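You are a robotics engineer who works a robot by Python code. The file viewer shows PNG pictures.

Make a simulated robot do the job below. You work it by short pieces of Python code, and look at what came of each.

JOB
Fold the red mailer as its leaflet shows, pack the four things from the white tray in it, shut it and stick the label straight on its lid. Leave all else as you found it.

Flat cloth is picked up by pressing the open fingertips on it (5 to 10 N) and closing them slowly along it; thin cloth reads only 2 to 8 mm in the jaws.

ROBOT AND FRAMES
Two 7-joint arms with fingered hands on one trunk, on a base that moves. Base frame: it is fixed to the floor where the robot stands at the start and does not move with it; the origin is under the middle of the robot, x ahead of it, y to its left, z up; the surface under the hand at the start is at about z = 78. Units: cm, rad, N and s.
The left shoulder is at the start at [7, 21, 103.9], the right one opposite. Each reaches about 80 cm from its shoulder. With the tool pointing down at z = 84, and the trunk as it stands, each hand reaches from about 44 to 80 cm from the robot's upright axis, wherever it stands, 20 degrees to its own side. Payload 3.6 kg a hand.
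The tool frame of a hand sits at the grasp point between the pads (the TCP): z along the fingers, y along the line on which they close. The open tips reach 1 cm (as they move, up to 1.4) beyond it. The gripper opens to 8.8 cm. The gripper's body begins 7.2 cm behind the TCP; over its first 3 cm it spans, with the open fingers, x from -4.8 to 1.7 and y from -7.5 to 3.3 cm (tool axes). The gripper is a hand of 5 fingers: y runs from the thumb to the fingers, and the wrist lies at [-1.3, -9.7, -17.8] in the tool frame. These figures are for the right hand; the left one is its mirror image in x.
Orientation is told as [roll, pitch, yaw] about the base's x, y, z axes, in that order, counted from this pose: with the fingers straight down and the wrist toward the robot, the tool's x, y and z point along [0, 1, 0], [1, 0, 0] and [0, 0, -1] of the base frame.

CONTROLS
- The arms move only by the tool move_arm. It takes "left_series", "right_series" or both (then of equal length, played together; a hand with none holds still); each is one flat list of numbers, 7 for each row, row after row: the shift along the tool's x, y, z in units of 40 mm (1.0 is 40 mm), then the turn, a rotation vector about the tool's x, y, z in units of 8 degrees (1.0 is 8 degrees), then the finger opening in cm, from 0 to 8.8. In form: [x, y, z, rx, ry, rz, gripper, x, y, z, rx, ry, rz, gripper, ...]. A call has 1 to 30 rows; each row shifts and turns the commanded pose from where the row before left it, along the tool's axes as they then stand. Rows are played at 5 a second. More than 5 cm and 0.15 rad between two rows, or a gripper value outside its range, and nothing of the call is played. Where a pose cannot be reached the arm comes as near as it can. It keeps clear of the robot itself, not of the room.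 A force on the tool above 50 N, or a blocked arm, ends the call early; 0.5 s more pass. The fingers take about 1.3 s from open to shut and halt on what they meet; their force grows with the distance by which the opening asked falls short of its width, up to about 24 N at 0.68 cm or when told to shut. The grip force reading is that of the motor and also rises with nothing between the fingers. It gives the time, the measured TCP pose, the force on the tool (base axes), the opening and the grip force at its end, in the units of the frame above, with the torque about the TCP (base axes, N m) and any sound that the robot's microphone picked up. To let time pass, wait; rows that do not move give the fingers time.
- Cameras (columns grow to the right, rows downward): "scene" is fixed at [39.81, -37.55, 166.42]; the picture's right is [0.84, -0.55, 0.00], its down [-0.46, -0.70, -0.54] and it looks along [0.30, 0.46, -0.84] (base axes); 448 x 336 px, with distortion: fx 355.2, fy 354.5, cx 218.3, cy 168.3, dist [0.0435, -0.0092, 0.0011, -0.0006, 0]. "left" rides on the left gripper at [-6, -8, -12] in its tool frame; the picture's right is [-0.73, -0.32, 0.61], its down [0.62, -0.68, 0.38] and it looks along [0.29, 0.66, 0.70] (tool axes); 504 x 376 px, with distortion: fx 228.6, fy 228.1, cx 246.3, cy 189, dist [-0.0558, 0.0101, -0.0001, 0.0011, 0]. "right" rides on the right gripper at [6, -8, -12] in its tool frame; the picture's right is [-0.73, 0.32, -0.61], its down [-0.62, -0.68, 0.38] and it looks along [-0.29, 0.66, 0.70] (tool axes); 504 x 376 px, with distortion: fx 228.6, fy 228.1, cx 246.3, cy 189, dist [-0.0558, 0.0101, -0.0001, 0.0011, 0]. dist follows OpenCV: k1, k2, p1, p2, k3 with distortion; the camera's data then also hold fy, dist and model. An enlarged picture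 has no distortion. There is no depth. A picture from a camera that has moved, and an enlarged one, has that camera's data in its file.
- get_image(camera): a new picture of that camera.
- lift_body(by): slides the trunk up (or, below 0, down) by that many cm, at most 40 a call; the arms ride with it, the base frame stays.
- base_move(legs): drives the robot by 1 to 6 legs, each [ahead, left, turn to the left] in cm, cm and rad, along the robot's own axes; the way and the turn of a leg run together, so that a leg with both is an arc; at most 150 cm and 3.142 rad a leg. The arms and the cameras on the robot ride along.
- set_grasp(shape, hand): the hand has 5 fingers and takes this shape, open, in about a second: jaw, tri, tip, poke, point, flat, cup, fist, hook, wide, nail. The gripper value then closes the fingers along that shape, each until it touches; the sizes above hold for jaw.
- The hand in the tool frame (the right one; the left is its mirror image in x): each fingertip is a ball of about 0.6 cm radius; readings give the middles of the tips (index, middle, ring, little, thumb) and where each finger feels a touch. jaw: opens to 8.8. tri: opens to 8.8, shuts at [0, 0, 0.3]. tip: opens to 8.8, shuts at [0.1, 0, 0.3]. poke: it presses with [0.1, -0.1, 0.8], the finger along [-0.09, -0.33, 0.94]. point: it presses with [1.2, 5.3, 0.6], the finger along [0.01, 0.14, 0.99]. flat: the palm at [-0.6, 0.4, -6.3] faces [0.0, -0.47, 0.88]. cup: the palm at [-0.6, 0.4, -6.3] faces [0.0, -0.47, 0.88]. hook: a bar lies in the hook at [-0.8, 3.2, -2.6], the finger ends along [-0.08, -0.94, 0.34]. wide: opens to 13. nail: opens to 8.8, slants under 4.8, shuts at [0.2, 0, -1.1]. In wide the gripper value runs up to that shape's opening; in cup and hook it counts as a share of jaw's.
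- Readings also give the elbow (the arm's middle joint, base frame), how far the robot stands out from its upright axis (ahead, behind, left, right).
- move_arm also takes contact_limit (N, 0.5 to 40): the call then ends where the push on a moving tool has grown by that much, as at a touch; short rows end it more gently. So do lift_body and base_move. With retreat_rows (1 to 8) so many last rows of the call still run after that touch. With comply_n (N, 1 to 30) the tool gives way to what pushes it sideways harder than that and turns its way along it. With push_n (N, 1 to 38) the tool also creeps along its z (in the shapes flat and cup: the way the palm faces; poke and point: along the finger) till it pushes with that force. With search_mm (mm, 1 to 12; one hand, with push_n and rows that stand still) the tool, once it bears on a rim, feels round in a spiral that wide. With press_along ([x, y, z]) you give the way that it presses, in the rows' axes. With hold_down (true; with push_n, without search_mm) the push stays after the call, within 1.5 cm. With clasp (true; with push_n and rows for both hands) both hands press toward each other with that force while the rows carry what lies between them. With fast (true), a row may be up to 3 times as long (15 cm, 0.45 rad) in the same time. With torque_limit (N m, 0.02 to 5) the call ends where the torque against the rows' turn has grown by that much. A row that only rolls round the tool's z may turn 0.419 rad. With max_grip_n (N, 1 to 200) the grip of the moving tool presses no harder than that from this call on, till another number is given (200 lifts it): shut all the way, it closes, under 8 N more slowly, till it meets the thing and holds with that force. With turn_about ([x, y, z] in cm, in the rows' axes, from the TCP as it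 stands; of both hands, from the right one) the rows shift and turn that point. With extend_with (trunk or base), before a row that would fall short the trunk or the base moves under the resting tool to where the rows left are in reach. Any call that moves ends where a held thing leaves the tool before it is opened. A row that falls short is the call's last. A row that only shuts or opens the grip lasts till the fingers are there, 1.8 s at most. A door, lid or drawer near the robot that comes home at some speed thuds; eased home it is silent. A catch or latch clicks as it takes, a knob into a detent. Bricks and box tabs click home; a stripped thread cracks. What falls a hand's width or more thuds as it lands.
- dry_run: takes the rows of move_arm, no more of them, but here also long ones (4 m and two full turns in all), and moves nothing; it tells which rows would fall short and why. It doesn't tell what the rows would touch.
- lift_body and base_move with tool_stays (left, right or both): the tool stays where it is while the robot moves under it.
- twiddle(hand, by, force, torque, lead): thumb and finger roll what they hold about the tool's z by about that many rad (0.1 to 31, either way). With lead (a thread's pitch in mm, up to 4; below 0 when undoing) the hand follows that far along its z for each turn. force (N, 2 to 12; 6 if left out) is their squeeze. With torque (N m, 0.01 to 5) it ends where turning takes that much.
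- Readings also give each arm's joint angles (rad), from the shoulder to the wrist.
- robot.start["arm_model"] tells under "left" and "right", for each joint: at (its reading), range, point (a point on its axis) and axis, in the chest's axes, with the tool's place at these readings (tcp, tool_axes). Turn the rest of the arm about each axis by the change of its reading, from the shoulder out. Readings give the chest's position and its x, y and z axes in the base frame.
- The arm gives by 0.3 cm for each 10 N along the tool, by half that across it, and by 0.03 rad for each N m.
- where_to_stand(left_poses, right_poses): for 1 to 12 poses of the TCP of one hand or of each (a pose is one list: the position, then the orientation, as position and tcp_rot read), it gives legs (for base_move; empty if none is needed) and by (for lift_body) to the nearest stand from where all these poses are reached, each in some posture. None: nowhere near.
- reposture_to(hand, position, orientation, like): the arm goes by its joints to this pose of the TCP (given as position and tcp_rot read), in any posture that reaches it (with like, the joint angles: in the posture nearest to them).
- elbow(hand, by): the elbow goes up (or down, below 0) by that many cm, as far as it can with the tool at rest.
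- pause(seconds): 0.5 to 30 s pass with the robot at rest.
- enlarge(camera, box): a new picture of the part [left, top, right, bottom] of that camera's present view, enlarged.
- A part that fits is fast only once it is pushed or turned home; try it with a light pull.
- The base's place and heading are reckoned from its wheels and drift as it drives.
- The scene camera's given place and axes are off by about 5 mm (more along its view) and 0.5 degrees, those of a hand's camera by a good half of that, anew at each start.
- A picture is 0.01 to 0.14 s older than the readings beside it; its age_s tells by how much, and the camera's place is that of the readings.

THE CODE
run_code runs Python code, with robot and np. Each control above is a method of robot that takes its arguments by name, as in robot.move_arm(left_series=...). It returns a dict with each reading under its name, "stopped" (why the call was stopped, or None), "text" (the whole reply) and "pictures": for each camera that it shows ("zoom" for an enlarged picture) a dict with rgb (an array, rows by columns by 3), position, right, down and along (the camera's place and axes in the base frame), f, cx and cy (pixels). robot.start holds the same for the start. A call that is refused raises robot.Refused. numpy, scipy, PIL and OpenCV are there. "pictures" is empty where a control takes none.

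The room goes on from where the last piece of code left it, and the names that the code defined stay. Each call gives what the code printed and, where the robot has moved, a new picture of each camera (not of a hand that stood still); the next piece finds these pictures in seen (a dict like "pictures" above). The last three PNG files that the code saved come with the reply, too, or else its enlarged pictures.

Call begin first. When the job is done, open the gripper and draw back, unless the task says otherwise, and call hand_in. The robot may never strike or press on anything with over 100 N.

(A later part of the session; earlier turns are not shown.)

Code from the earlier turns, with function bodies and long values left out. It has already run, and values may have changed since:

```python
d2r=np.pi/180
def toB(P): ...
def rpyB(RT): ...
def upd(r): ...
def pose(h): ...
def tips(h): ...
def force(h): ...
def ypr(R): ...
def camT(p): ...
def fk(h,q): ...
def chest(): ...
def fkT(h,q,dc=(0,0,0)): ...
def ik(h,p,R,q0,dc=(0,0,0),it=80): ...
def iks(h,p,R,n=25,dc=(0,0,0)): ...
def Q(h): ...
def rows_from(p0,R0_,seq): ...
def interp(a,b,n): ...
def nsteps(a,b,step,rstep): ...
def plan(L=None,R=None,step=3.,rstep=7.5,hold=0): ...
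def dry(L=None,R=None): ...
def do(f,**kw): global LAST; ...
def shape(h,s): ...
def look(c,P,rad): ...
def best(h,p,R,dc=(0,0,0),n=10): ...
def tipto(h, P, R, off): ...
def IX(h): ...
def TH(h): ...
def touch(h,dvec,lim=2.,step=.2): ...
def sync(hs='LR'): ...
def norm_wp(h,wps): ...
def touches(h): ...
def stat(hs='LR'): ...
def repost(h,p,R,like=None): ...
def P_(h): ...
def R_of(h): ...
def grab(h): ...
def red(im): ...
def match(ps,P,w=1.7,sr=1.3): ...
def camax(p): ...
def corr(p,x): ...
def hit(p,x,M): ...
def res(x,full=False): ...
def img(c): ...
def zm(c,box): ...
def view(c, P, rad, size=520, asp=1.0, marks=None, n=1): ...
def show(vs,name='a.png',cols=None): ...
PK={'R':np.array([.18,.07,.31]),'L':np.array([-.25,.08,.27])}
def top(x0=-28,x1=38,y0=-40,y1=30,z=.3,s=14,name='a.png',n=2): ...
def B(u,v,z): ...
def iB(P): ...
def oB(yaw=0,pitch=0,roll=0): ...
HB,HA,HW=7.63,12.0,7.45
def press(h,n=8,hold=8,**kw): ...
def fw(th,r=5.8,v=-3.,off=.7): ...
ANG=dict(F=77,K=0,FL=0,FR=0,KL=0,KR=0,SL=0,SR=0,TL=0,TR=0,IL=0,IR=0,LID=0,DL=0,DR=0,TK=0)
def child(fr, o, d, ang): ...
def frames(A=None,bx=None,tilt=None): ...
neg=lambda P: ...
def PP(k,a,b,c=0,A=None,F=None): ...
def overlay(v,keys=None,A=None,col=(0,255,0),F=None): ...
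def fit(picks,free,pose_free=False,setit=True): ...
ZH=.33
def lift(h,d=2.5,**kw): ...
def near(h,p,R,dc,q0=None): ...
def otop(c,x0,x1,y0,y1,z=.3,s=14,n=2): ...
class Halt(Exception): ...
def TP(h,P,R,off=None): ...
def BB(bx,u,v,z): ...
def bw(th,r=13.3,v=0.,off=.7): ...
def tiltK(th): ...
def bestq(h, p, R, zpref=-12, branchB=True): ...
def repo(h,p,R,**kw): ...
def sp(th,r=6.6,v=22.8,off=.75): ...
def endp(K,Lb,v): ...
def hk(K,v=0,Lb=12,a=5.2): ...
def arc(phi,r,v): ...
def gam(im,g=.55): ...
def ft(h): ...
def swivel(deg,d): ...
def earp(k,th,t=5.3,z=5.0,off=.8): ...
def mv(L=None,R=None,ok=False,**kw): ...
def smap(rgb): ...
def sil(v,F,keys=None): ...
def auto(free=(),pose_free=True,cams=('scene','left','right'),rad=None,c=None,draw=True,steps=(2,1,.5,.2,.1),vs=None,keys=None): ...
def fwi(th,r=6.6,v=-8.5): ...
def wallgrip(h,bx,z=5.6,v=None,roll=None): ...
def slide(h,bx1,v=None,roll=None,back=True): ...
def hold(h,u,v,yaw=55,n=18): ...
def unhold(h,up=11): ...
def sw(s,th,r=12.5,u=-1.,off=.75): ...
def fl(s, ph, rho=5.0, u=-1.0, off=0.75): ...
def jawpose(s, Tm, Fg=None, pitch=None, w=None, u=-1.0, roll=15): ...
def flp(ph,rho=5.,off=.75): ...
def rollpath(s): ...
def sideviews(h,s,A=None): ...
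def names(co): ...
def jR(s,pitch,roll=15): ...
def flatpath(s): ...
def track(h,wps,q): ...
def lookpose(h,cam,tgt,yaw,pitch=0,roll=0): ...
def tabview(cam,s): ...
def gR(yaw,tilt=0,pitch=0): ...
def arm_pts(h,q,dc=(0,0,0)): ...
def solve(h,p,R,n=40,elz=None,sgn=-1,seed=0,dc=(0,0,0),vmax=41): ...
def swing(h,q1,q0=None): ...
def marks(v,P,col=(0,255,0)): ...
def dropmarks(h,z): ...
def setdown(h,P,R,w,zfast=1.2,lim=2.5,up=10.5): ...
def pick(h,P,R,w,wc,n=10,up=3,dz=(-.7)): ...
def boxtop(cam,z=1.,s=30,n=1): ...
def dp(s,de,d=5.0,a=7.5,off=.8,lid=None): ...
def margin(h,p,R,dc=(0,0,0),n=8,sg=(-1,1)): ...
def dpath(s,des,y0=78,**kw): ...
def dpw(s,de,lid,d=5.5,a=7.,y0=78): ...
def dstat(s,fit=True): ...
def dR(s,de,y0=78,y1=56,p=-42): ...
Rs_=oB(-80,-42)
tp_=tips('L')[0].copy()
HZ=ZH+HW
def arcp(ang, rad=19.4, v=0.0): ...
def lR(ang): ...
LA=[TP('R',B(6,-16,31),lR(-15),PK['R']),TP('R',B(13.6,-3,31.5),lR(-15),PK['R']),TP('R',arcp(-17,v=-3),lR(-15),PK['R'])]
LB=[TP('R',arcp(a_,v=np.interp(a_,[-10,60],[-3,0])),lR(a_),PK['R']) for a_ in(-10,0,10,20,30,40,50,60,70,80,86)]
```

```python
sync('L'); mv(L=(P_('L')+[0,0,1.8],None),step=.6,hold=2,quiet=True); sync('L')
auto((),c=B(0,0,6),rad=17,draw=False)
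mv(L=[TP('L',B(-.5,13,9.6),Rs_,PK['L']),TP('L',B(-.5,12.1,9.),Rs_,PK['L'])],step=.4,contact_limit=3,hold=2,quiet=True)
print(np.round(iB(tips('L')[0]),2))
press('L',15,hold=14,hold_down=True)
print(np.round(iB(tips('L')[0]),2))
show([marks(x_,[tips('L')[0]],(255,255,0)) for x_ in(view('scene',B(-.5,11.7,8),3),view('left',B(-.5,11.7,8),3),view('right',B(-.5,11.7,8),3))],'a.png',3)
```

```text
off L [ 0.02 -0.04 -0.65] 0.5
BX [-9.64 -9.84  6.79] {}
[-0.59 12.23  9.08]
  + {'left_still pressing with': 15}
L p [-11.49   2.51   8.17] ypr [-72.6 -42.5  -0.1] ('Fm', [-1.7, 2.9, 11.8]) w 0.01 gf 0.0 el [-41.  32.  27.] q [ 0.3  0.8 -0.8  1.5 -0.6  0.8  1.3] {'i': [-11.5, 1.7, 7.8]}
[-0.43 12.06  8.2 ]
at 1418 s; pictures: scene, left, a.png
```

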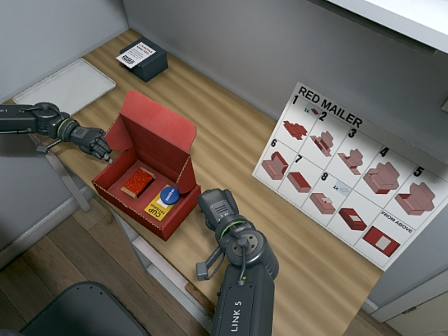

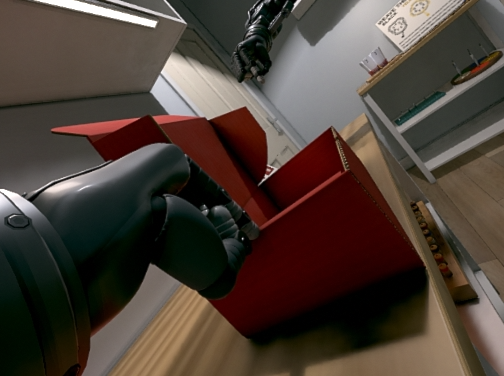

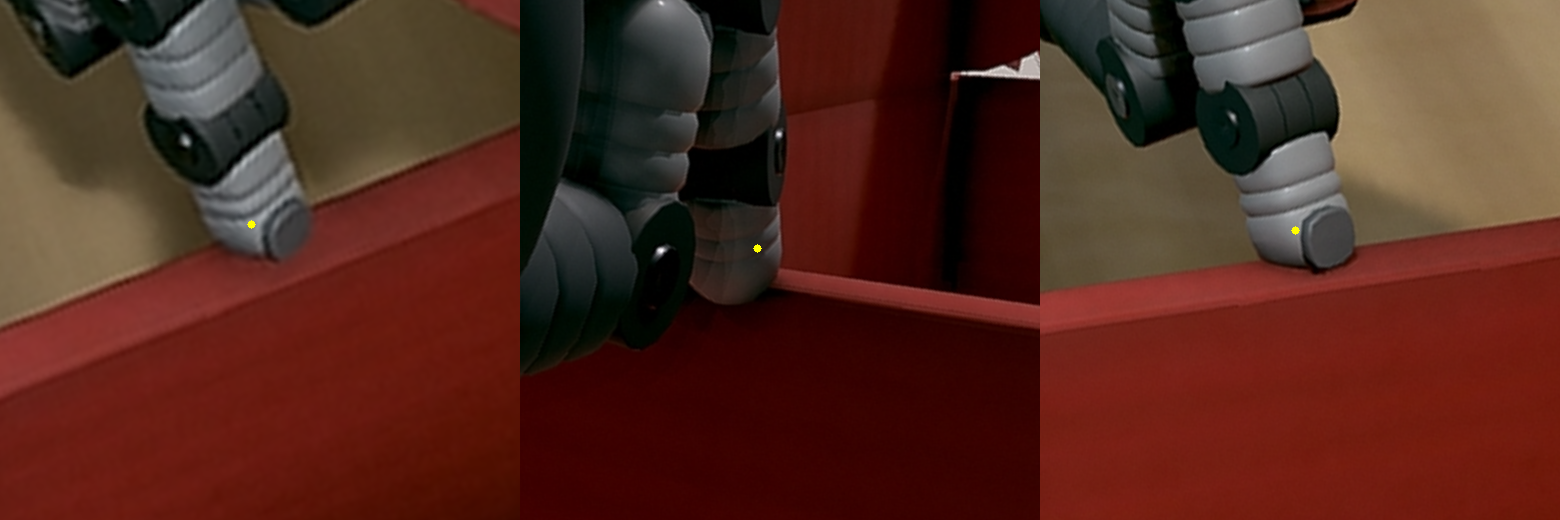

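```python
LA=[TP('R',B(3,-18,31),lR(-15),PK['R']),TP('R',B(13.8,-3,32),lR(-15),PK['R']),TP('R',arcp(-18,v=-3),lR(-15),PK['R'])]
try:
    mv(R=LA[:2],step=2,rstep=6,contact_limit=3,quiet=True)
    mv(R=LA[2],step=.7,contact_limit=2.5,hold=2)
except Halt as e: print('HALT',e)
stat('L'); print(np.round(iB(tips('L')[0]),2)); print(np.round([iB(t_) for t_ in tips('R')],1))
show([overlay(x_,['LID','TK']) for x_ in(view('scene',B(10,-3,25),9),view('left',B(9,-3,24),9),view('right',B(11,-3,26),7))],'a.png',3)
```

```text
+ {'left_still pressing with': 15}
  + {'left_still pressing with': 15}
R p [  4.42 -11.43  26.67] ypr [68.6 -8.1  0.1] ('Fm', [-0.1, -0.2, -0.1]) w 0.01 gf 0.0 el [-21. -43.  42.] q [ 1.4  0.5 -1.4  1.3 -1.4  0.9  2.7] 
L p [-11.36   2.4    8.02] ypr [-72.4 -42.5  -0.2] ('Fm', [0.3, -0.3, 15.5]) w 0.01 gf 0.1 el [-41.  32.  27.] q [ 0.3  0.8 -0.8  1.5 -0.6  0.8  1.2] {'i': [-11.3, 1.2, 7.7]}
[-0.31 11.94  8.05]
[[13.6 -3.1 26.5]
 [14.  -4.4 30.4]
 [15.1 -5.4 31.1]
 [15.8 -6.1 31.6]
 [13.  -3.7 30. ]]
at 1435 s; pictures: scene, right, a.png
```

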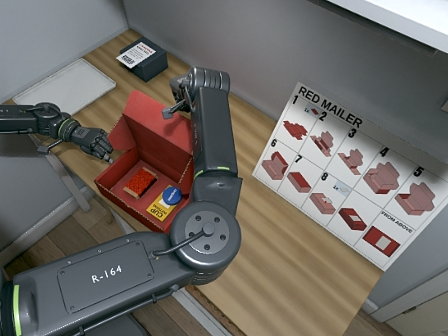

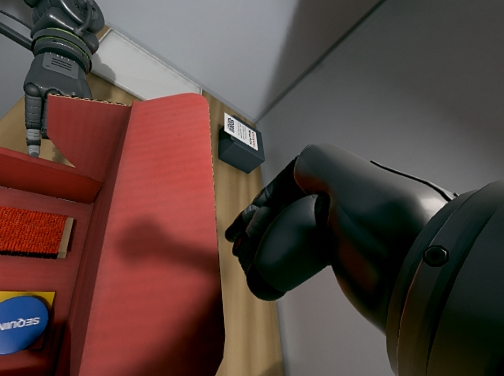

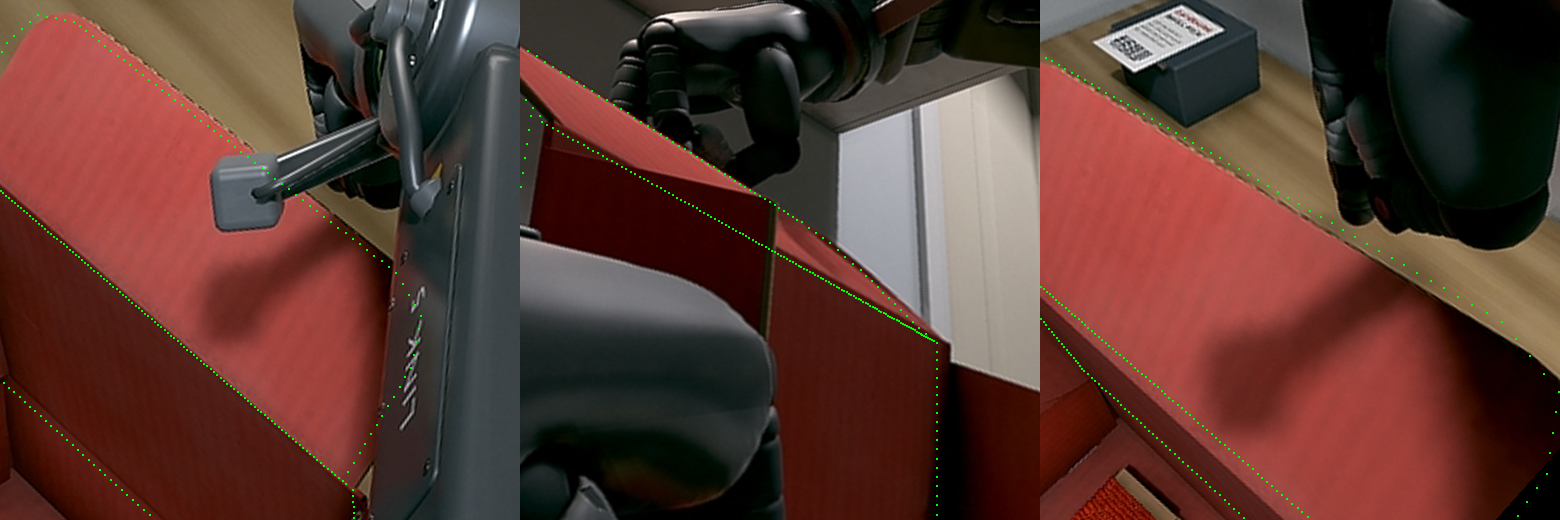

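```python
def lidfit(a0,t0,cams=('scene','left','right'),pose_free=False,draw=True):
    ANG.update(LID=a0,TK=t0)
    return auto(('LID','TK'),pose_free=pose_free,c=B(-1,0,13),rad=18,keys=['base','LID','DL','DR','TK','F'],cams=cams,draw=draw)
try:
    mv(R=LB[:2],step=.7,rstep=3,contact_limit=4,hold=3)
    mv(R=LB[2:4],step=.7,rstep=3,contact_limit=4,hold=3)
except Halt as e: print('HALT',e)
stat('L'); vs_=lidfit(30,-25)
```

```text
+ {'left_still pressing with': 15}
R p [ -1.66 -11.76  27.71] ypr [69.  -9.2 -0.1] ('Fm', [0.6, -0.1, 0.2]) w 0.01 gf 0.1 el [-23. -47.  43.] q [ 1.4  0.7 -1.4  1.7 -1.5  0.8  2.9] {'i': [-2.3, -11.4, 28.0]}
  + {'left_still pressing with': 15, 'stopped in row 9 (right hand)': "the force on the tool changed by as much as was asked; the commanded pose now lies on the row's line, as far along as the tool got"}
  STOP: stopped in row 9 (right hand): the force on the tool changed by as much as was asked; the commanded pose now lies on the row's line, as far along as the tool got
R p [ -6.69 -11.93  26.74] ypr [ 69.  -10.3  -0.1] ('F', [0.7, 0.5, 1.1]) w 0.01 gf 0.1 el [-26. -48.  37.] q [ 1.   0.7 -1.1  1.9 -1.8  1.   3. ] {'i': [-7.3, -11.4, 28.2], 't': [-7.3, -13.6, 28.0]}
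HALT halted
L p [-11.35   2.27   8.04] ypr [-72.6 -42.6  -0.2] ('F', [1.9, -1.3, 17.6]) w 0.01 gf 0.1 el [-40.  32.  26.] q [ 0.3  0.8 -0.8  1.5 -0.6  0.8  1.2] {'i': [-11.4, 1.3, 7.7]}
BX [-9.64 -9.84  6.79] {'LID': 24.0, 'TK': -22.2}
at 1441 s; pictures: scene, right, a.png
```

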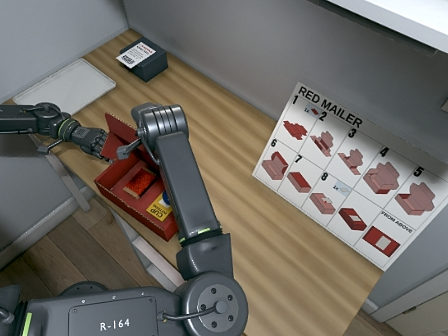

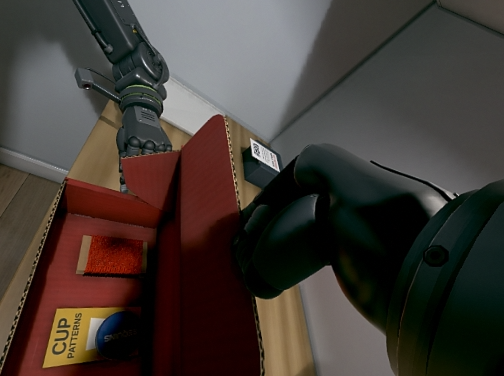

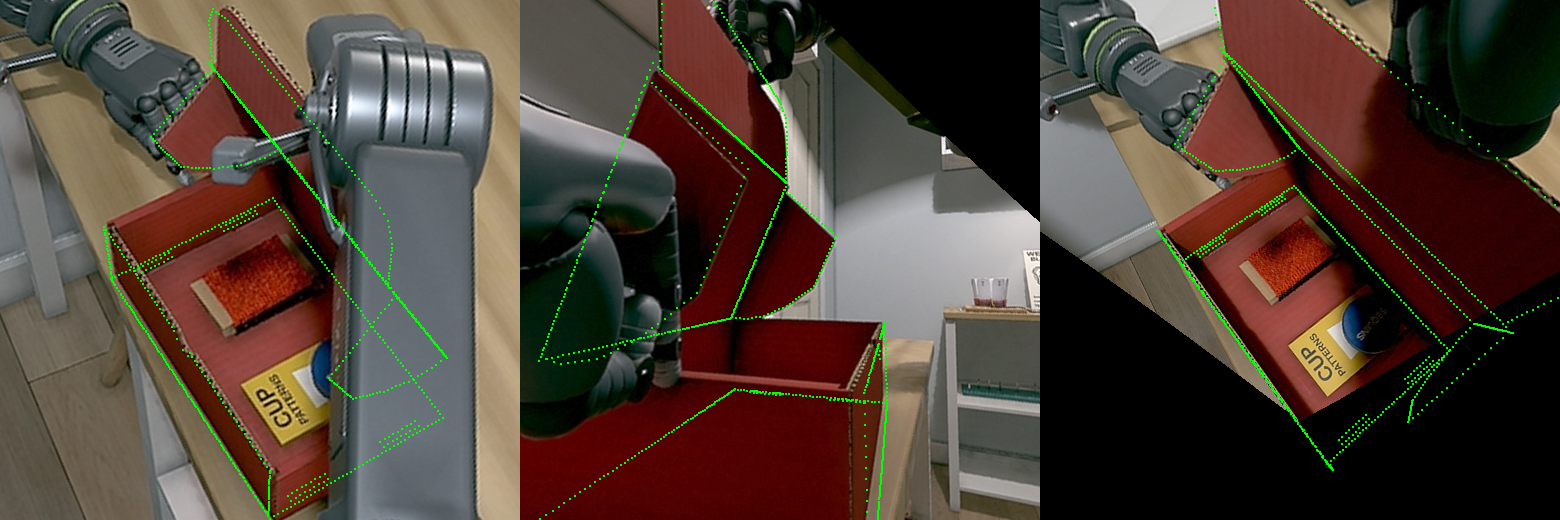

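```python
def lw(a_): return TP('R',arcp(a_,rad=np.interp(a_,[15,40,70],[20.2,20.1,19.4]),v=np.interp(a_,[15,60],[-2,0])),oB(np.interp(a_,[15,50,85],[62,55,45]),np.interp(a_,[15,40,85],[-10,-14,-25])),PK['R'])
print(np.round(iB(tips('R')[0]),2))
LB=[lw(a_) for a_ in(15,25,35,45,55,65,75,82,87)]
dry(R=LB)
try:
    mv(R=LB[:3],step=.6,rstep=3,contact_limit=4.5,hold=3)
    mv(R=LB[3],step=.6,rstep=3,contact_limit=4.5,hold=3)
except Halt as e: print('HALT',e)
stat('L'); vs_=lidfit(50,-15)
```

```text
[ 2.75 -2.11 26.46]
every row is in reach
right fingertips at the last pose, as now bent (base frame): [[38.6, 9.4, 86.9], [38.5, 7.0, 90.5], [39.5, 6.0, 91.0], [40.3, 5.2, 91.4], [37.4, 7.8, 90.2]]
  + {'left_still pressing with': 15}
R p [-13.15 -11.64  24.71] ypr [ 64.6 -13.3   0.5] ('Fm', [2.0, 0.1, 1.7]) w 0.01 gf 0.1 el [-33. -43.  25.] q [ 0.5  0.5 -0.6  2.2 -2.2  1.3  3. ] {'i': [-13.2, -11.0, 23.9]}
  + {'left_still pressing with': 15}
R p [-16.03 -11.35  22.29] ypr [ 63.1 -15.5  -0.3] ('Fm', [-1.4, -1.2, 3.4]) w 0.01 gf 0.0 el [-38. -44.  22.] q [ 0.3  0.5 -0.6  2.3 -2.3  1.3  3. ] {'r': [-12.9, -11.4, 25.2]}
L p [-11.34   2.24   8.07] ypr [-72.4 -42.6  -0.2] ('Fm', [2.6, -2.3, 14.3]) w 0.01 gf 0.0 el [-40.  32.  26.] q [ 0.3  0.8 -0.8  1.5 -0.6  0.8  1.2] {'i': [-11.4, 1.3, 7.7]}
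BX [-9.64 -9.84  6.79] {'LID': 25.0, 'TK': -11.9}
at 1448 s; pictures: scene, right, a.png
```

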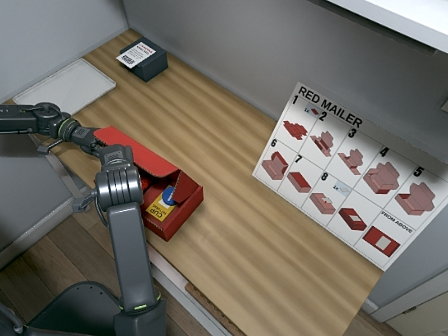

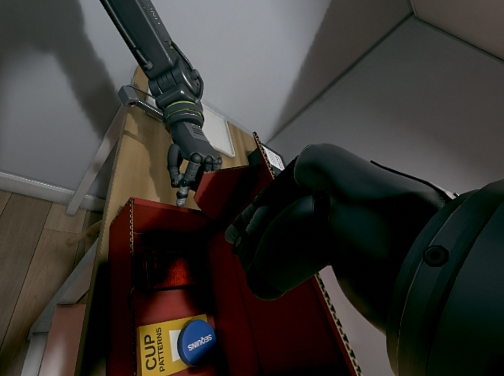

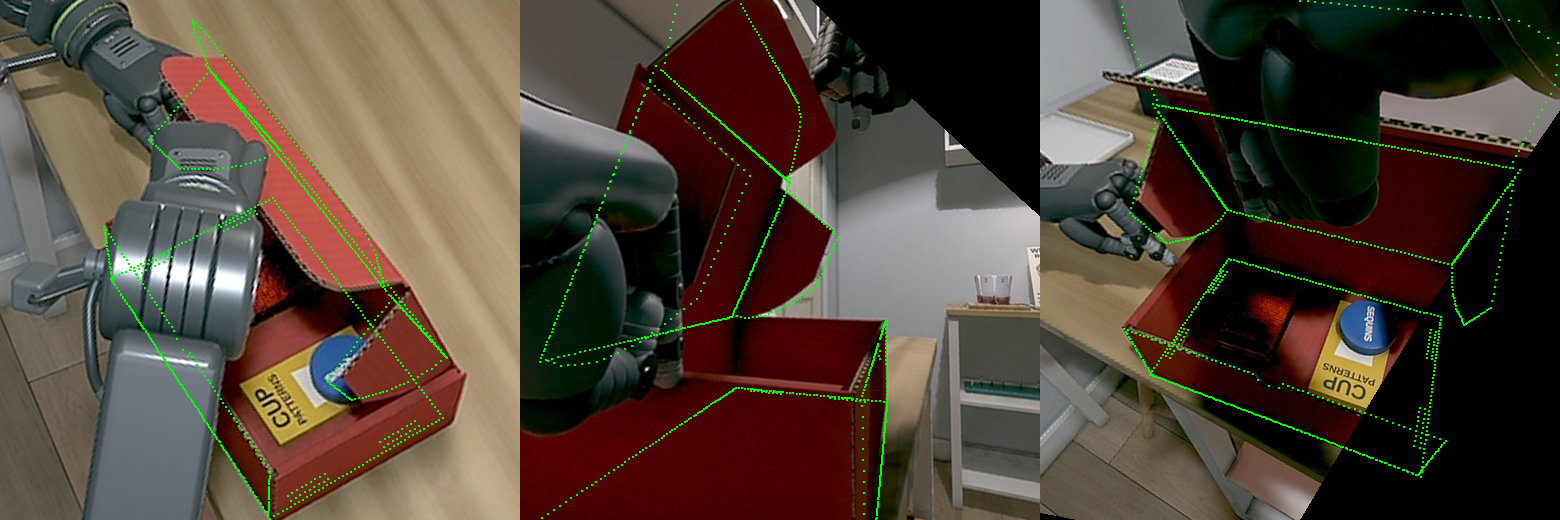

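```python
vs_=[view('scene',B(5.5,-11.3,9),3.5,size=600),view('left',B(5.5,-11.3,9),3.5,size=600),view('right',B(4,11.3,9.5),4.5,size=600),view('scene',B(3,11.3,10),4.5,size=600),view('left',B(2,11.3,10),5,size=600),view('left',B(-2,0,25),7,size=600)]
show([{**x_,'rgb':gam(x_['rgb'],.55)} for x_ in vs_],'a.png',3)
```

```text
at 1448 s; pictures: a.png
```

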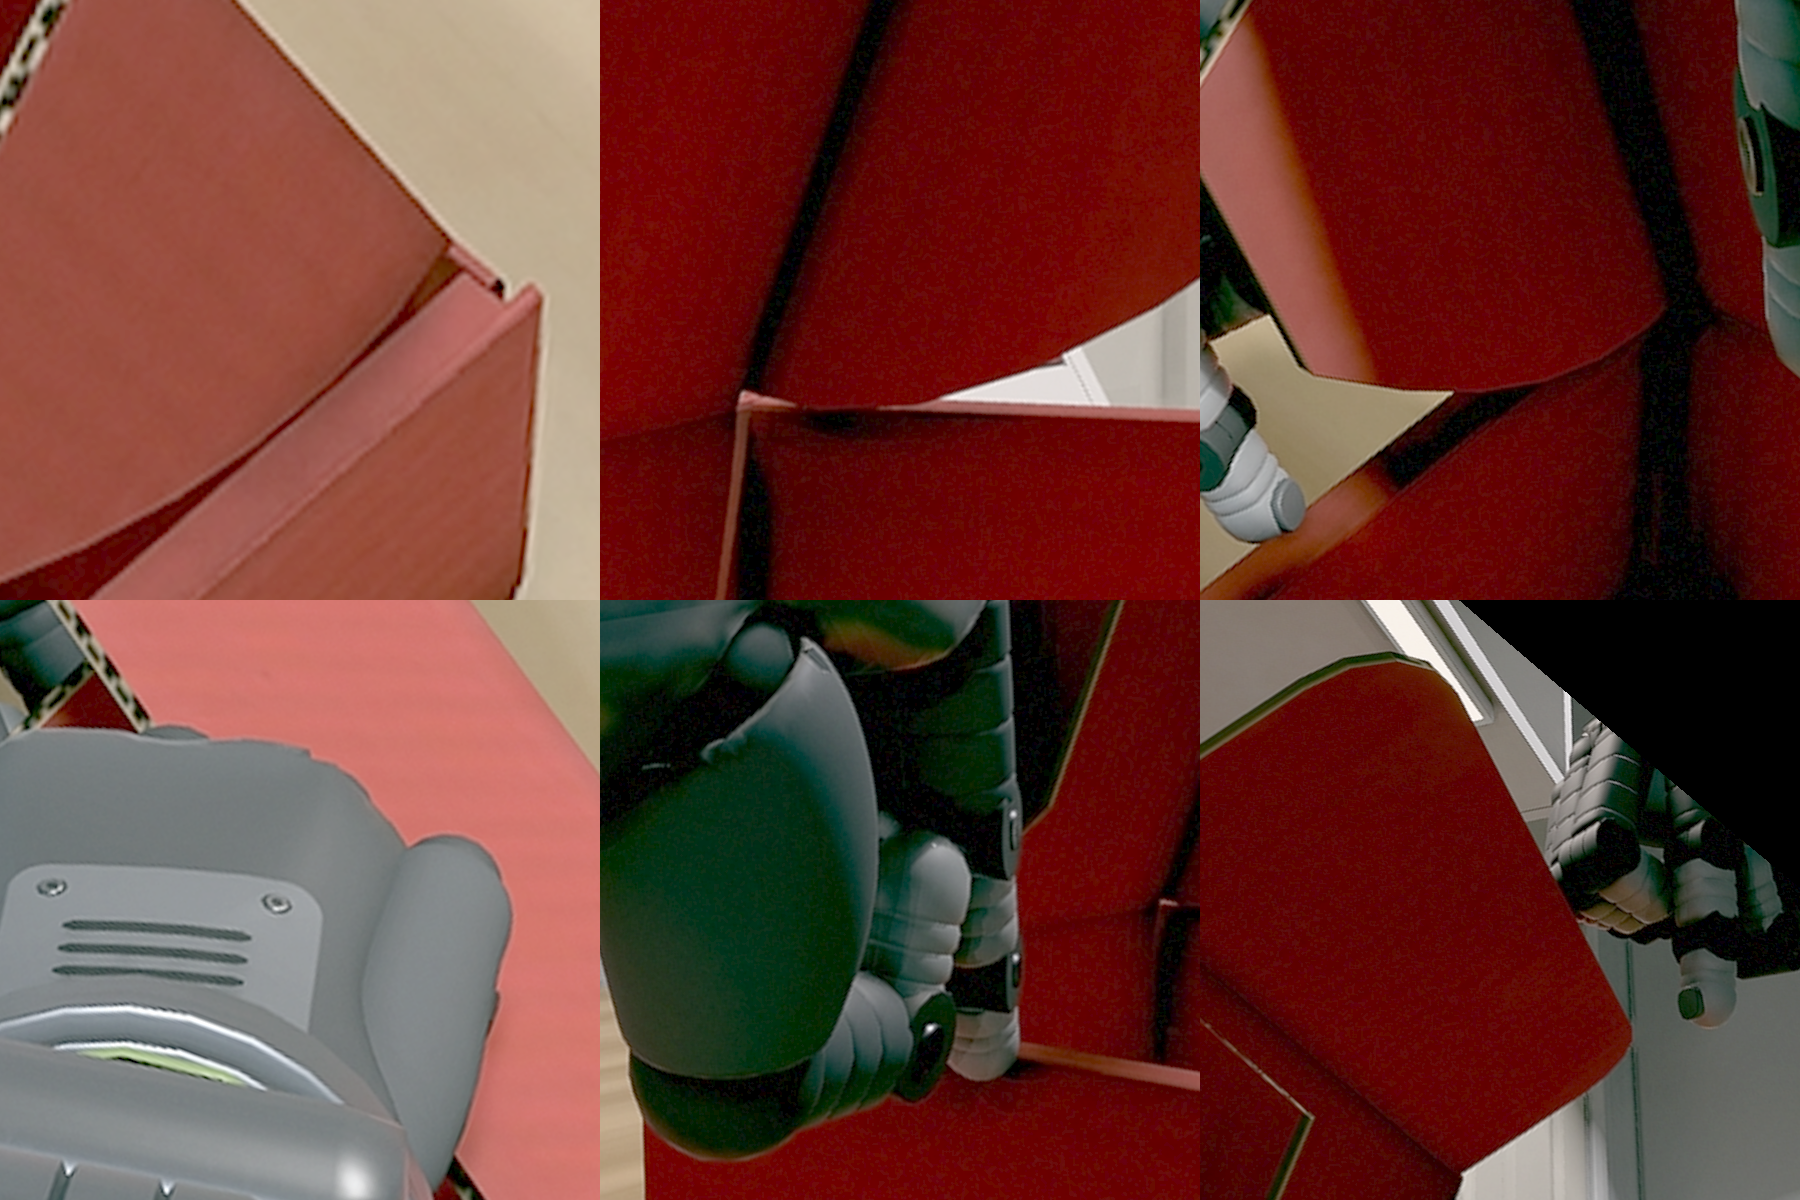

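```python
sync('R')
try:
    mv(R=[(P_('R')+[-.3,0,4.5],None),(np.array([-22,-22,26.]),oB(50,-20))],step=1,rstep=4,contact_limit=5)
except Halt as e: print('HALT',e)
stat('L'); ANG.update(LID=18,TK=22)
vs_=auto(('LID','TK'),c=B(1,0,14),rad=18,keys=['base','LID','DL','DR','TK','F'])
```

```text
+ {'left_still pressing with': 15, 'right hand out of reach, approached as far as the arm can': 'row 4 (row 4: joint 6, 7 at its end (1 is at the shoulder); short by 0.6 cm and 0.0 rad)'}
R p [-16.15 -11.15  25.03] ypr [ 63.  -15.2  -0.2] ('F', [-0.1, 0.0, -0.1]) w 0.01 gf 0.1 el [-37. -41.  21.] q [ 0.3  0.4 -0.5  2.3 -2.3  1.4  3. ] 
HALT halted
L p [-11.34   2.27   8.12] ypr [-72.6 -42.4  -0.1] ('F', [2.7, -1.4, 13.6]) w 0.01 gf 0.0 el [-40.  32.  27.] q [ 0.3  0.8 -0.8  1.5 -0.6  0.8  1.3] {'i': [-11.5, 1.4, 7.7]}
BX [ -9.07 -10.23   5.86] {'LID': 15.3, 'TK': 10.0}
at 1450 s; pictures: scene, right, a.png
```

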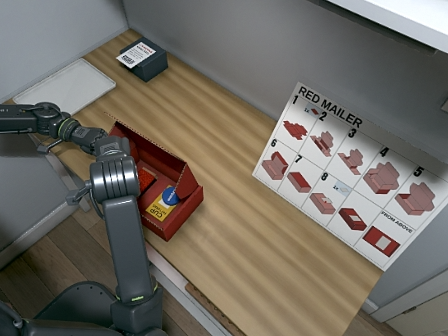

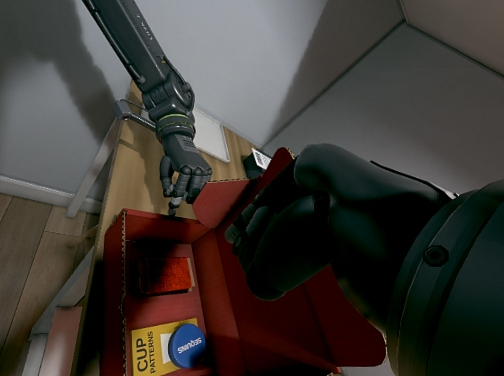

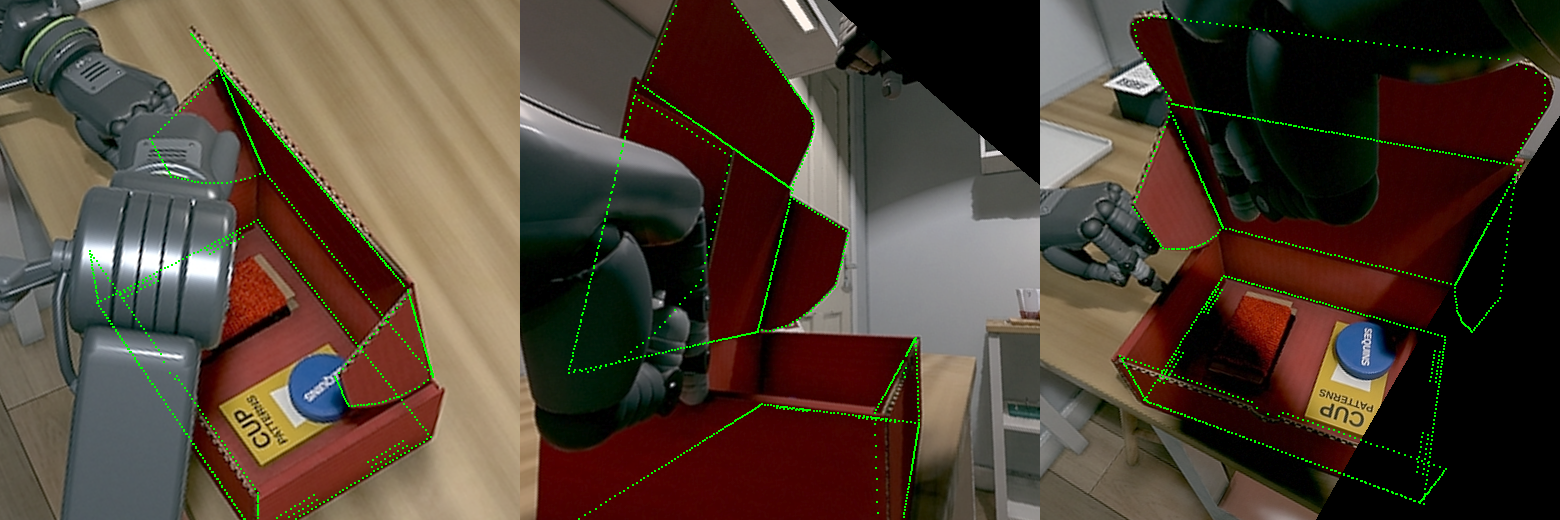

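```python
sync('R')
mv(R=[(np.array([-17,-20,24.5]),oB(60,-22)),(np.array([-17,-30,23.]),oB(55,-25))],step=1.5,rstep=4,contact_limit=5,ok=True)
s_=solve('R',[-17,-31,23.],oB(45,-12)); print(s_[:2]); swing('R',s_[0][1])
```

```text
+ {'left_still pressing with': 15}
R p [-17.01 -30.31  23.19] ypr [ 60.8 -25.5   0.3] ('F', [-0.0, 0.6, -0.2]) w 0.01 gf 0.1 el [-51. -54.  28.] q [-0.3  0.8  0.2  2.2 -1.5  1.   2.4] 
[(np.float64(0.39), array([-0.19,  1.05,  0.05,  2.35,  1.29, -0.98, -0.26]), array([-48., -58.,  33.])), (np.float64(0.39), array([-0.19,  1.08,  0.04,  2.35,  1.29, -0.95, -0.25]), array([-48., -58.,  33.]))]
[-17. -30.  23.] [-51. -54.  28.]
[-15. -27.  32.] [-51. -55.  29.]
[-11. -28.  39.] [-50. -56.  30.]
[ -8. -32.  40.] [-50. -56.  30.]
[ -6. -34.  35.] [-49. -57.  31.]
[ -9. -34.  28.] [-49. -57.  32.]
[-17. -31.  23.] [-48. -58.  33.]
at 1459 s; pictures: scene, right, left
```

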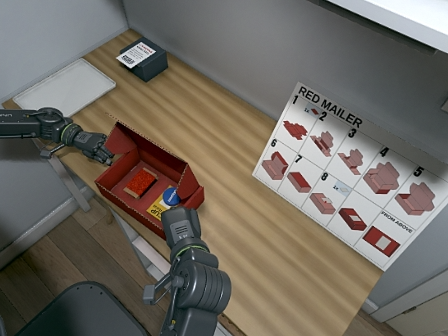

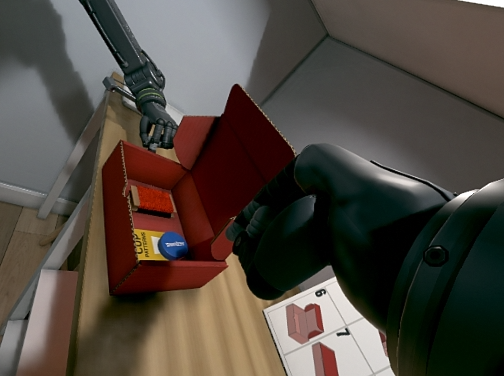

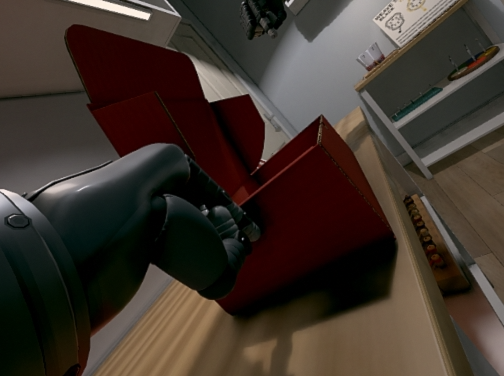

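```python
stat('L'); print(np.round(iB(tips('L')[0]),2))
sync('L'); mv(L=(P_('L')+[-.3,1.5,1.5],None),step=.6,hold=1,quiet=True); sync('L')
mv(L=TP('L',B(-6,18,14),oB(-62,-30),PK['L']),step=1.5,rstep=5,contact_limit=5)
repost('R',np.array([-17,-31,23.]),oB(45,-12),s_[0][1])
vs_=auto(('LID','TK'),c=B(1,0,13),rad=19,keys=['base','LID','DL','DR','TK','F','SL','SR'])
```

```text
L p [-11.4    2.43   6.  ] ypr [-72.4 -41.9  -0.1] ('F', [0.2, -0.6, 0.1]) w 0.01 gf 0.0 el [-40.  31.  26.] q [ 0.3  0.8 -0.8  1.4 -0.6  0.8  1.2] 
[-1.19 12.52  5.86]
L p [-16.99   7.56  14.05] ypr [-56.2 -30.1   0. ] ('F', [0.0, 0.5, 1.2]) w 0.01 gf 0.1 el [-46.  40.  37.] q [ 0.2  1.3 -0.9  2.1 -0.7  0.2  1.5] 
R p [-17.02 -31.01  23.13] ypr [ 50.9 -11.9   0. ] ('F', [-1.2, 0.2, -0.3]) w 0.01 gf 0.1 el [-48. -58.  33.] q [-0.2  1.1  0.1  2.4  1.3 -1.  -0.2] 
BX [ -9.26 -10.56   6.2 ] {'LID': 14.2, 'TK': 14.1}
at 1467 s; pictures: scene, right, left, a.png
```

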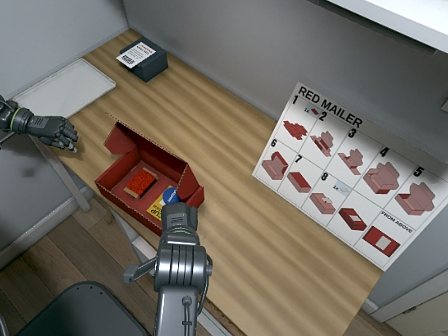

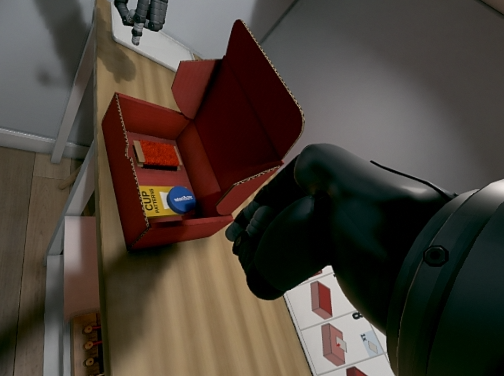

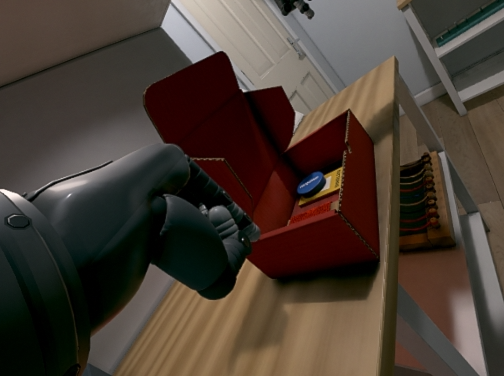

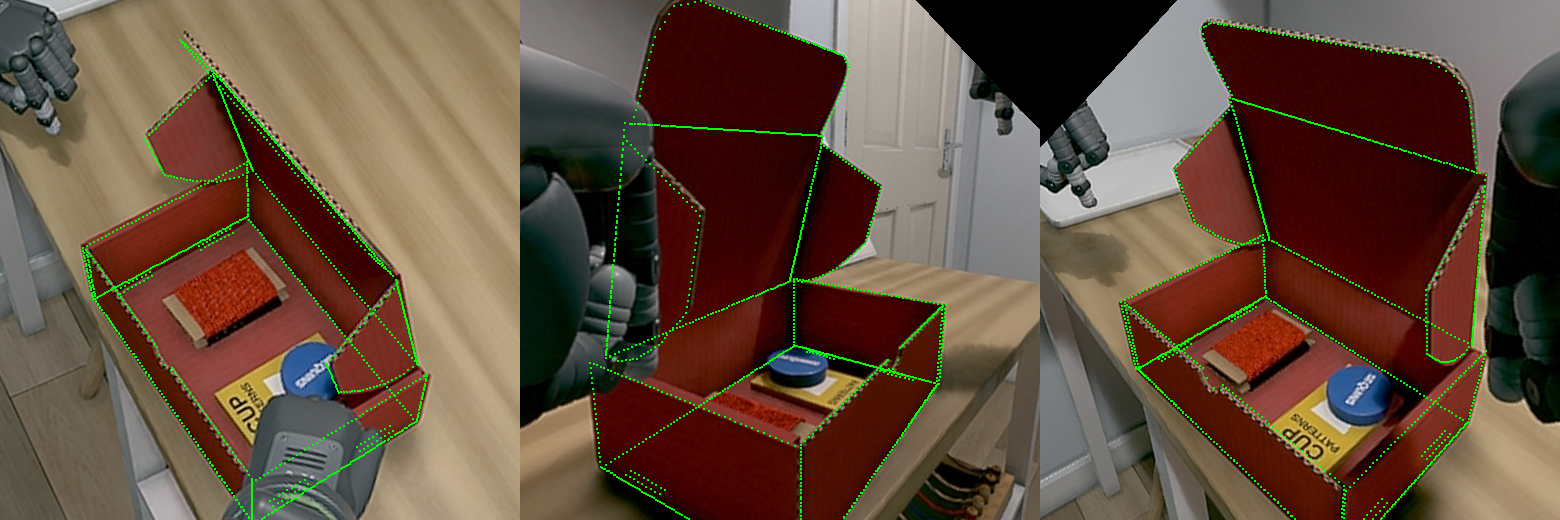

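```python
def tkp(lid,tk,r=5.,v=0.,off=.72):
    l=lid*d2r; g=(lid+tk)*d2r
    u=HB-14.85*np.sin(l)-r*np.sin(g)+off*np.cos(g); z=HZ+14.85*np.cos(l)+r*np.cos(g)+off*np.sin(g)
    return B(u,v,z)
def tR(g): return oB(np.interp(g,[30,120,170],[58,50,42]),np.interp(g,[30,90,125,170],[-2,-12,-25,-45]))
def tw(lid,tk,r=5.,v=-3.,off=.72): return TP('R',tkp(lid,tk,r,v,off),tR(lid+tk),PK['R'])
TA=[TP('R',B(-2,-14,33),tR(30),PK['R']),TP('R',B(3.5,-3,32),tR(30),PK['R']),tw(14,14,off=1.8)]
TB=[tw(*x_) for x_ in((14,14),(20,18),(24,25),(25,40),(25,55),(25,70),(24,83),(24,95))]
dry(R=TA+TB)
shape('L','jaw'); sync('L')
Rg_=oB(0,-18,-25); g0_=B(-HB,3.6,5.7)
dry(L=[(g0_+[-2.5,3,8],Rg_,4.),(g0_+[0,0,3.8],Rg_,4.),(g0_,Rg_,4.)])
```

```text
every row is in reach
right fingertips at the last pose, as now bent (base frame): [[48.2, 9.0, 97.7], [48.4, 6.9, 101.3], [49.6, 5.9, 101.9], [50.4, 5.2, 102.2], [47.3, 7.4, 100.9]]
every row is in reach
left fingertips at the last pose, as now bent (base frame): [[46.1, 14.8, 85.1], [45.8, 15.9, 84.5], [45.3, 17.2, 84.2], [43.8, 18.6, 84.4], [37.5, 11.9, 82.1]]
at 1468 s; pictures: scene, left
```

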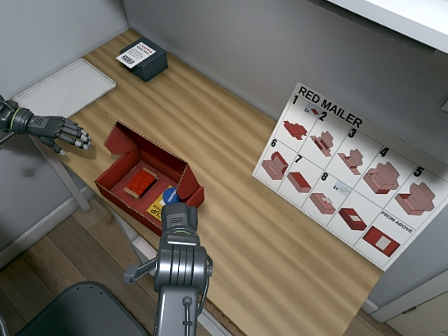

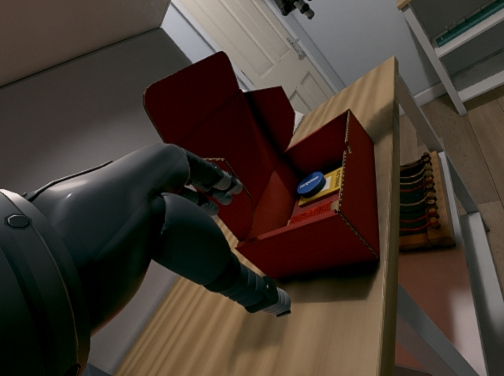

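```python
try:
    mv(L=[(B(-11,16,14),oB(-35,-25,-12),4.),(g0_+[-2.5,3,8],Rg_,4.),(g0_+[0,0,3.8],Rg_,4.)],step=2,rstep=6,contact_limit=4,quiet=True)
    mv(L=(g0_,Rg_,4.),step=1,contact_limit=4,quiet=True)
    mv(L=(None,None,0.),hold=6,max_grip_n=24)
    press('L',12,hold=10,hold_down=True)
    mv(R=TA[:2],step=2,rstep=6,contact_limit=3,quiet=True)
    mv(R=TA[2],step=.8,contact_limit=2.5,hold=1)
except Halt as e: print('HALT',e)
stat('L')
vs_=auto(('LID','TK'),c=B(1,0,15),rad=19,keys=['base','LID','DL','DR','TK','F'])
```

```text
L p [-17.22  -7.75   5.76] ypr [  6.  -17.8 -24.9] ('Fm', [-0.0, -0.0, 0.1]) w 0.0 gf 23.5 el [-43.  26.  22.] q [ 0.2  0.6 -1.2  2.  -0.6 -1.   1.7] {'i': [-17.0, -8.3, 5.8], 'm': [-17.2, -7.0, 5.3], 'r': [-17.6, -5.9, 4.8], 't': [-17.3, -7.9, 5.4]}
  + {'left_still pressing with': 12}
L p [-17.14  -7.78   5.57] ypr [  5.8 -18.  -25. ] ('Fm', [-0.3, 0.0, 10.3]) w 0.0 gf 23.9 el [-43.  26.  22.] q [ 0.2  0.6 -1.2  2.  -0.6 -1.   1.7] {'i': [-16.9, -8.4, 5.5], 'm': [-17.2, -7.0, 5.2], 'r': [-17.3, -5.8, 4.7], 'l': [-17.7, -4.2, 5.0], 't': [-17.2, -7.9, 5.3]}
  + {'left_still pressing with': 12}
  + {'left_still pressing with': 12}
R p [ -5.68 -13.37  27.77] ypr [64.3 -1.9 -0.2] ('F', [0.2, -0.1, 0.0]) w 0.01 gf 0.1 el [-25. -47.  39.] q [ 1.2  0.7 -1.2  1.9  1.3 -1.1 -0. ] 
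L p [-17.12  -7.75   5.52] ypr [  6.  -18.  -25.3] ('F', [-0.0, -2.1, 13.1]) w 0.0 gf 23.5 el [-44.  26.  22.] q [ 0.2  0.6 -1.2  2.  -0.6 -1.   1.7] {'i': [-16.9, -8.5, 5.6], 'm': [-17.0, -7.1, 4.9], 'r': [-17.4, -5.8, 4.6], 'l': [-17.7, -4.2, 5.0], 't': [-17.2, -7.9, 5.2]}
BX [-8.85 -9.87 11.27] {'LID': 14.5, 'TK': 13.4}
at 1499 s; pictures: scene, right, left, a.png
```

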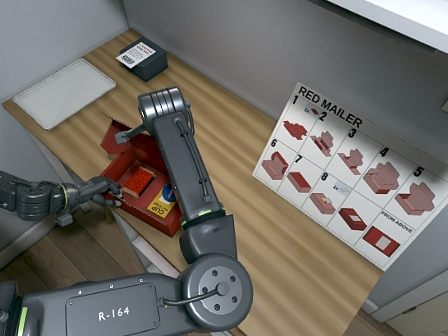

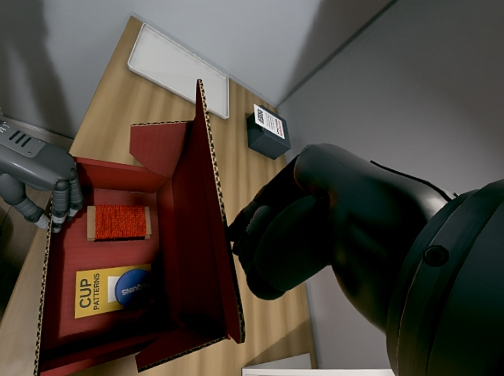

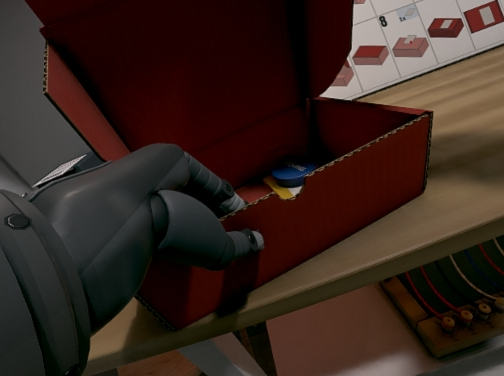

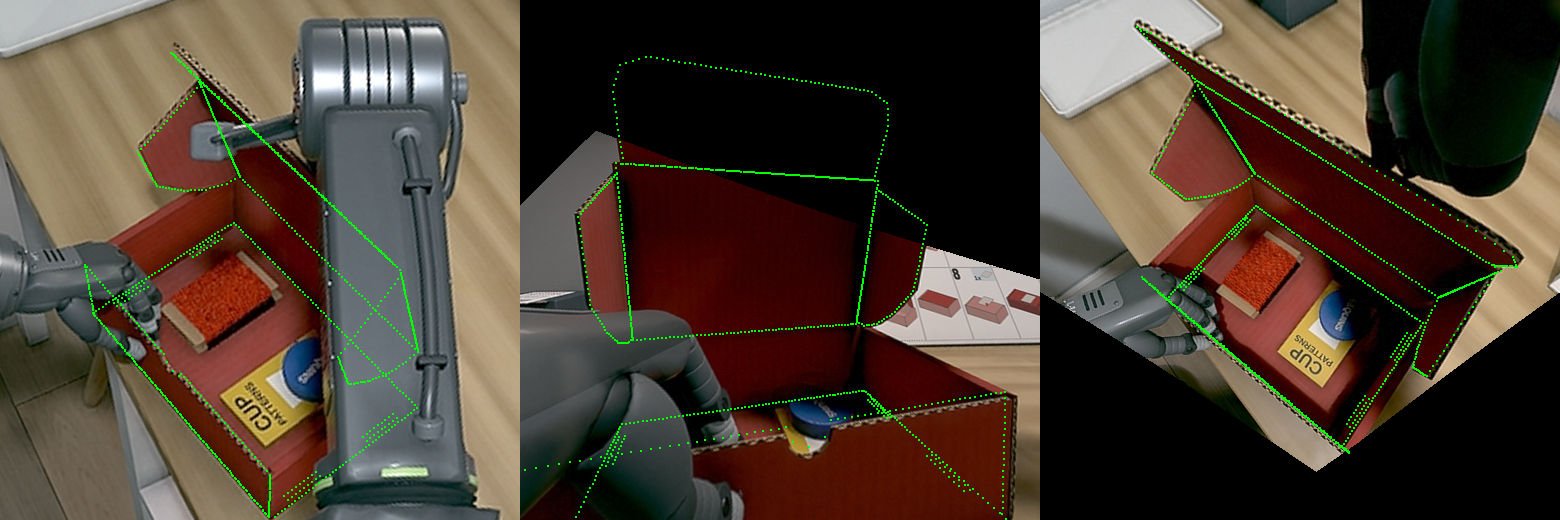

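```python
def tR(g): return oB(np.interp(g,[30,120,170],[54,46,40]),np.interp(g,[30,90,125,170],[-2,-12,-25,-45]))
TB=[tw(*x_) for x_ in((14,14),(20,18),(24,25),(25,40),(25,55),(25,70),(24,83),(24,95))]
try:
    mv(R=TB[:3],step=.5,rstep=3,contact_limit=5,hold=3)
    mv(R=TB[3:5],step=.5,rstep=3,contact_limit=5,hold=3)
except Halt as e: print('HALT',e)
stat('L'); ANG.update(LID=25,TK=55)
vs_=auto(('LID','TK'),pose_free=False,c=B(1,0,15),rad=17,keys=['base','LID','DL','DR','TK','F'])
```

```text
+ {'left_still pressing with': 12}
R p [ -9.85 -13.48  25.51] ypr [63.5 -5.  -0.3] ('Fm', [0.6, 0.2, 0.5]) w 0.01 gf 0.1 el [-27. -50.  37.] q [ 1.1  0.8 -1.2  2.1  1.2 -1.   0.1] {'i': [-10.5, -13.6, 25.0]}
  + {'left_still pressing with': 12}
R p [-11.7  -13.76  23.34] ypr [ 61.1 -10.4   0.1] ('Fm', [0.7, 1.0, 2.3]) w 0.01 gf 0.0 el [-29. -52.  36.] q [ 0.9  0.8 -1.2  2.2  1.  -0.9  0.2] {'i': [-12.3, -13.9, 22.5]}
L p [-17.19  -7.68   5.48] ypr [  6.  -18.  -25.3] ('Fm', [-1.1, -1.3, 11.5]) w 0.0 gf 24.1 el [-44.  26.  22.] q [ 0.2  0.6 -1.2  2.  -0.6 -1.   1.7] {'i': [-16.8, -8.4, 5.5], 'm': [-17.1, -7.1, 4.9], 'r': [-17.4, -5.7, 4.6], 'l': [-17.9, -4.0, 5.0], 't': [-17.3, -7.9, 5.2]}
BX [-8.85 -9.87 11.27] {'LID': 32.9, 'TK': 29.1}
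at 1505 s; pictures: scene, right, a.png
```

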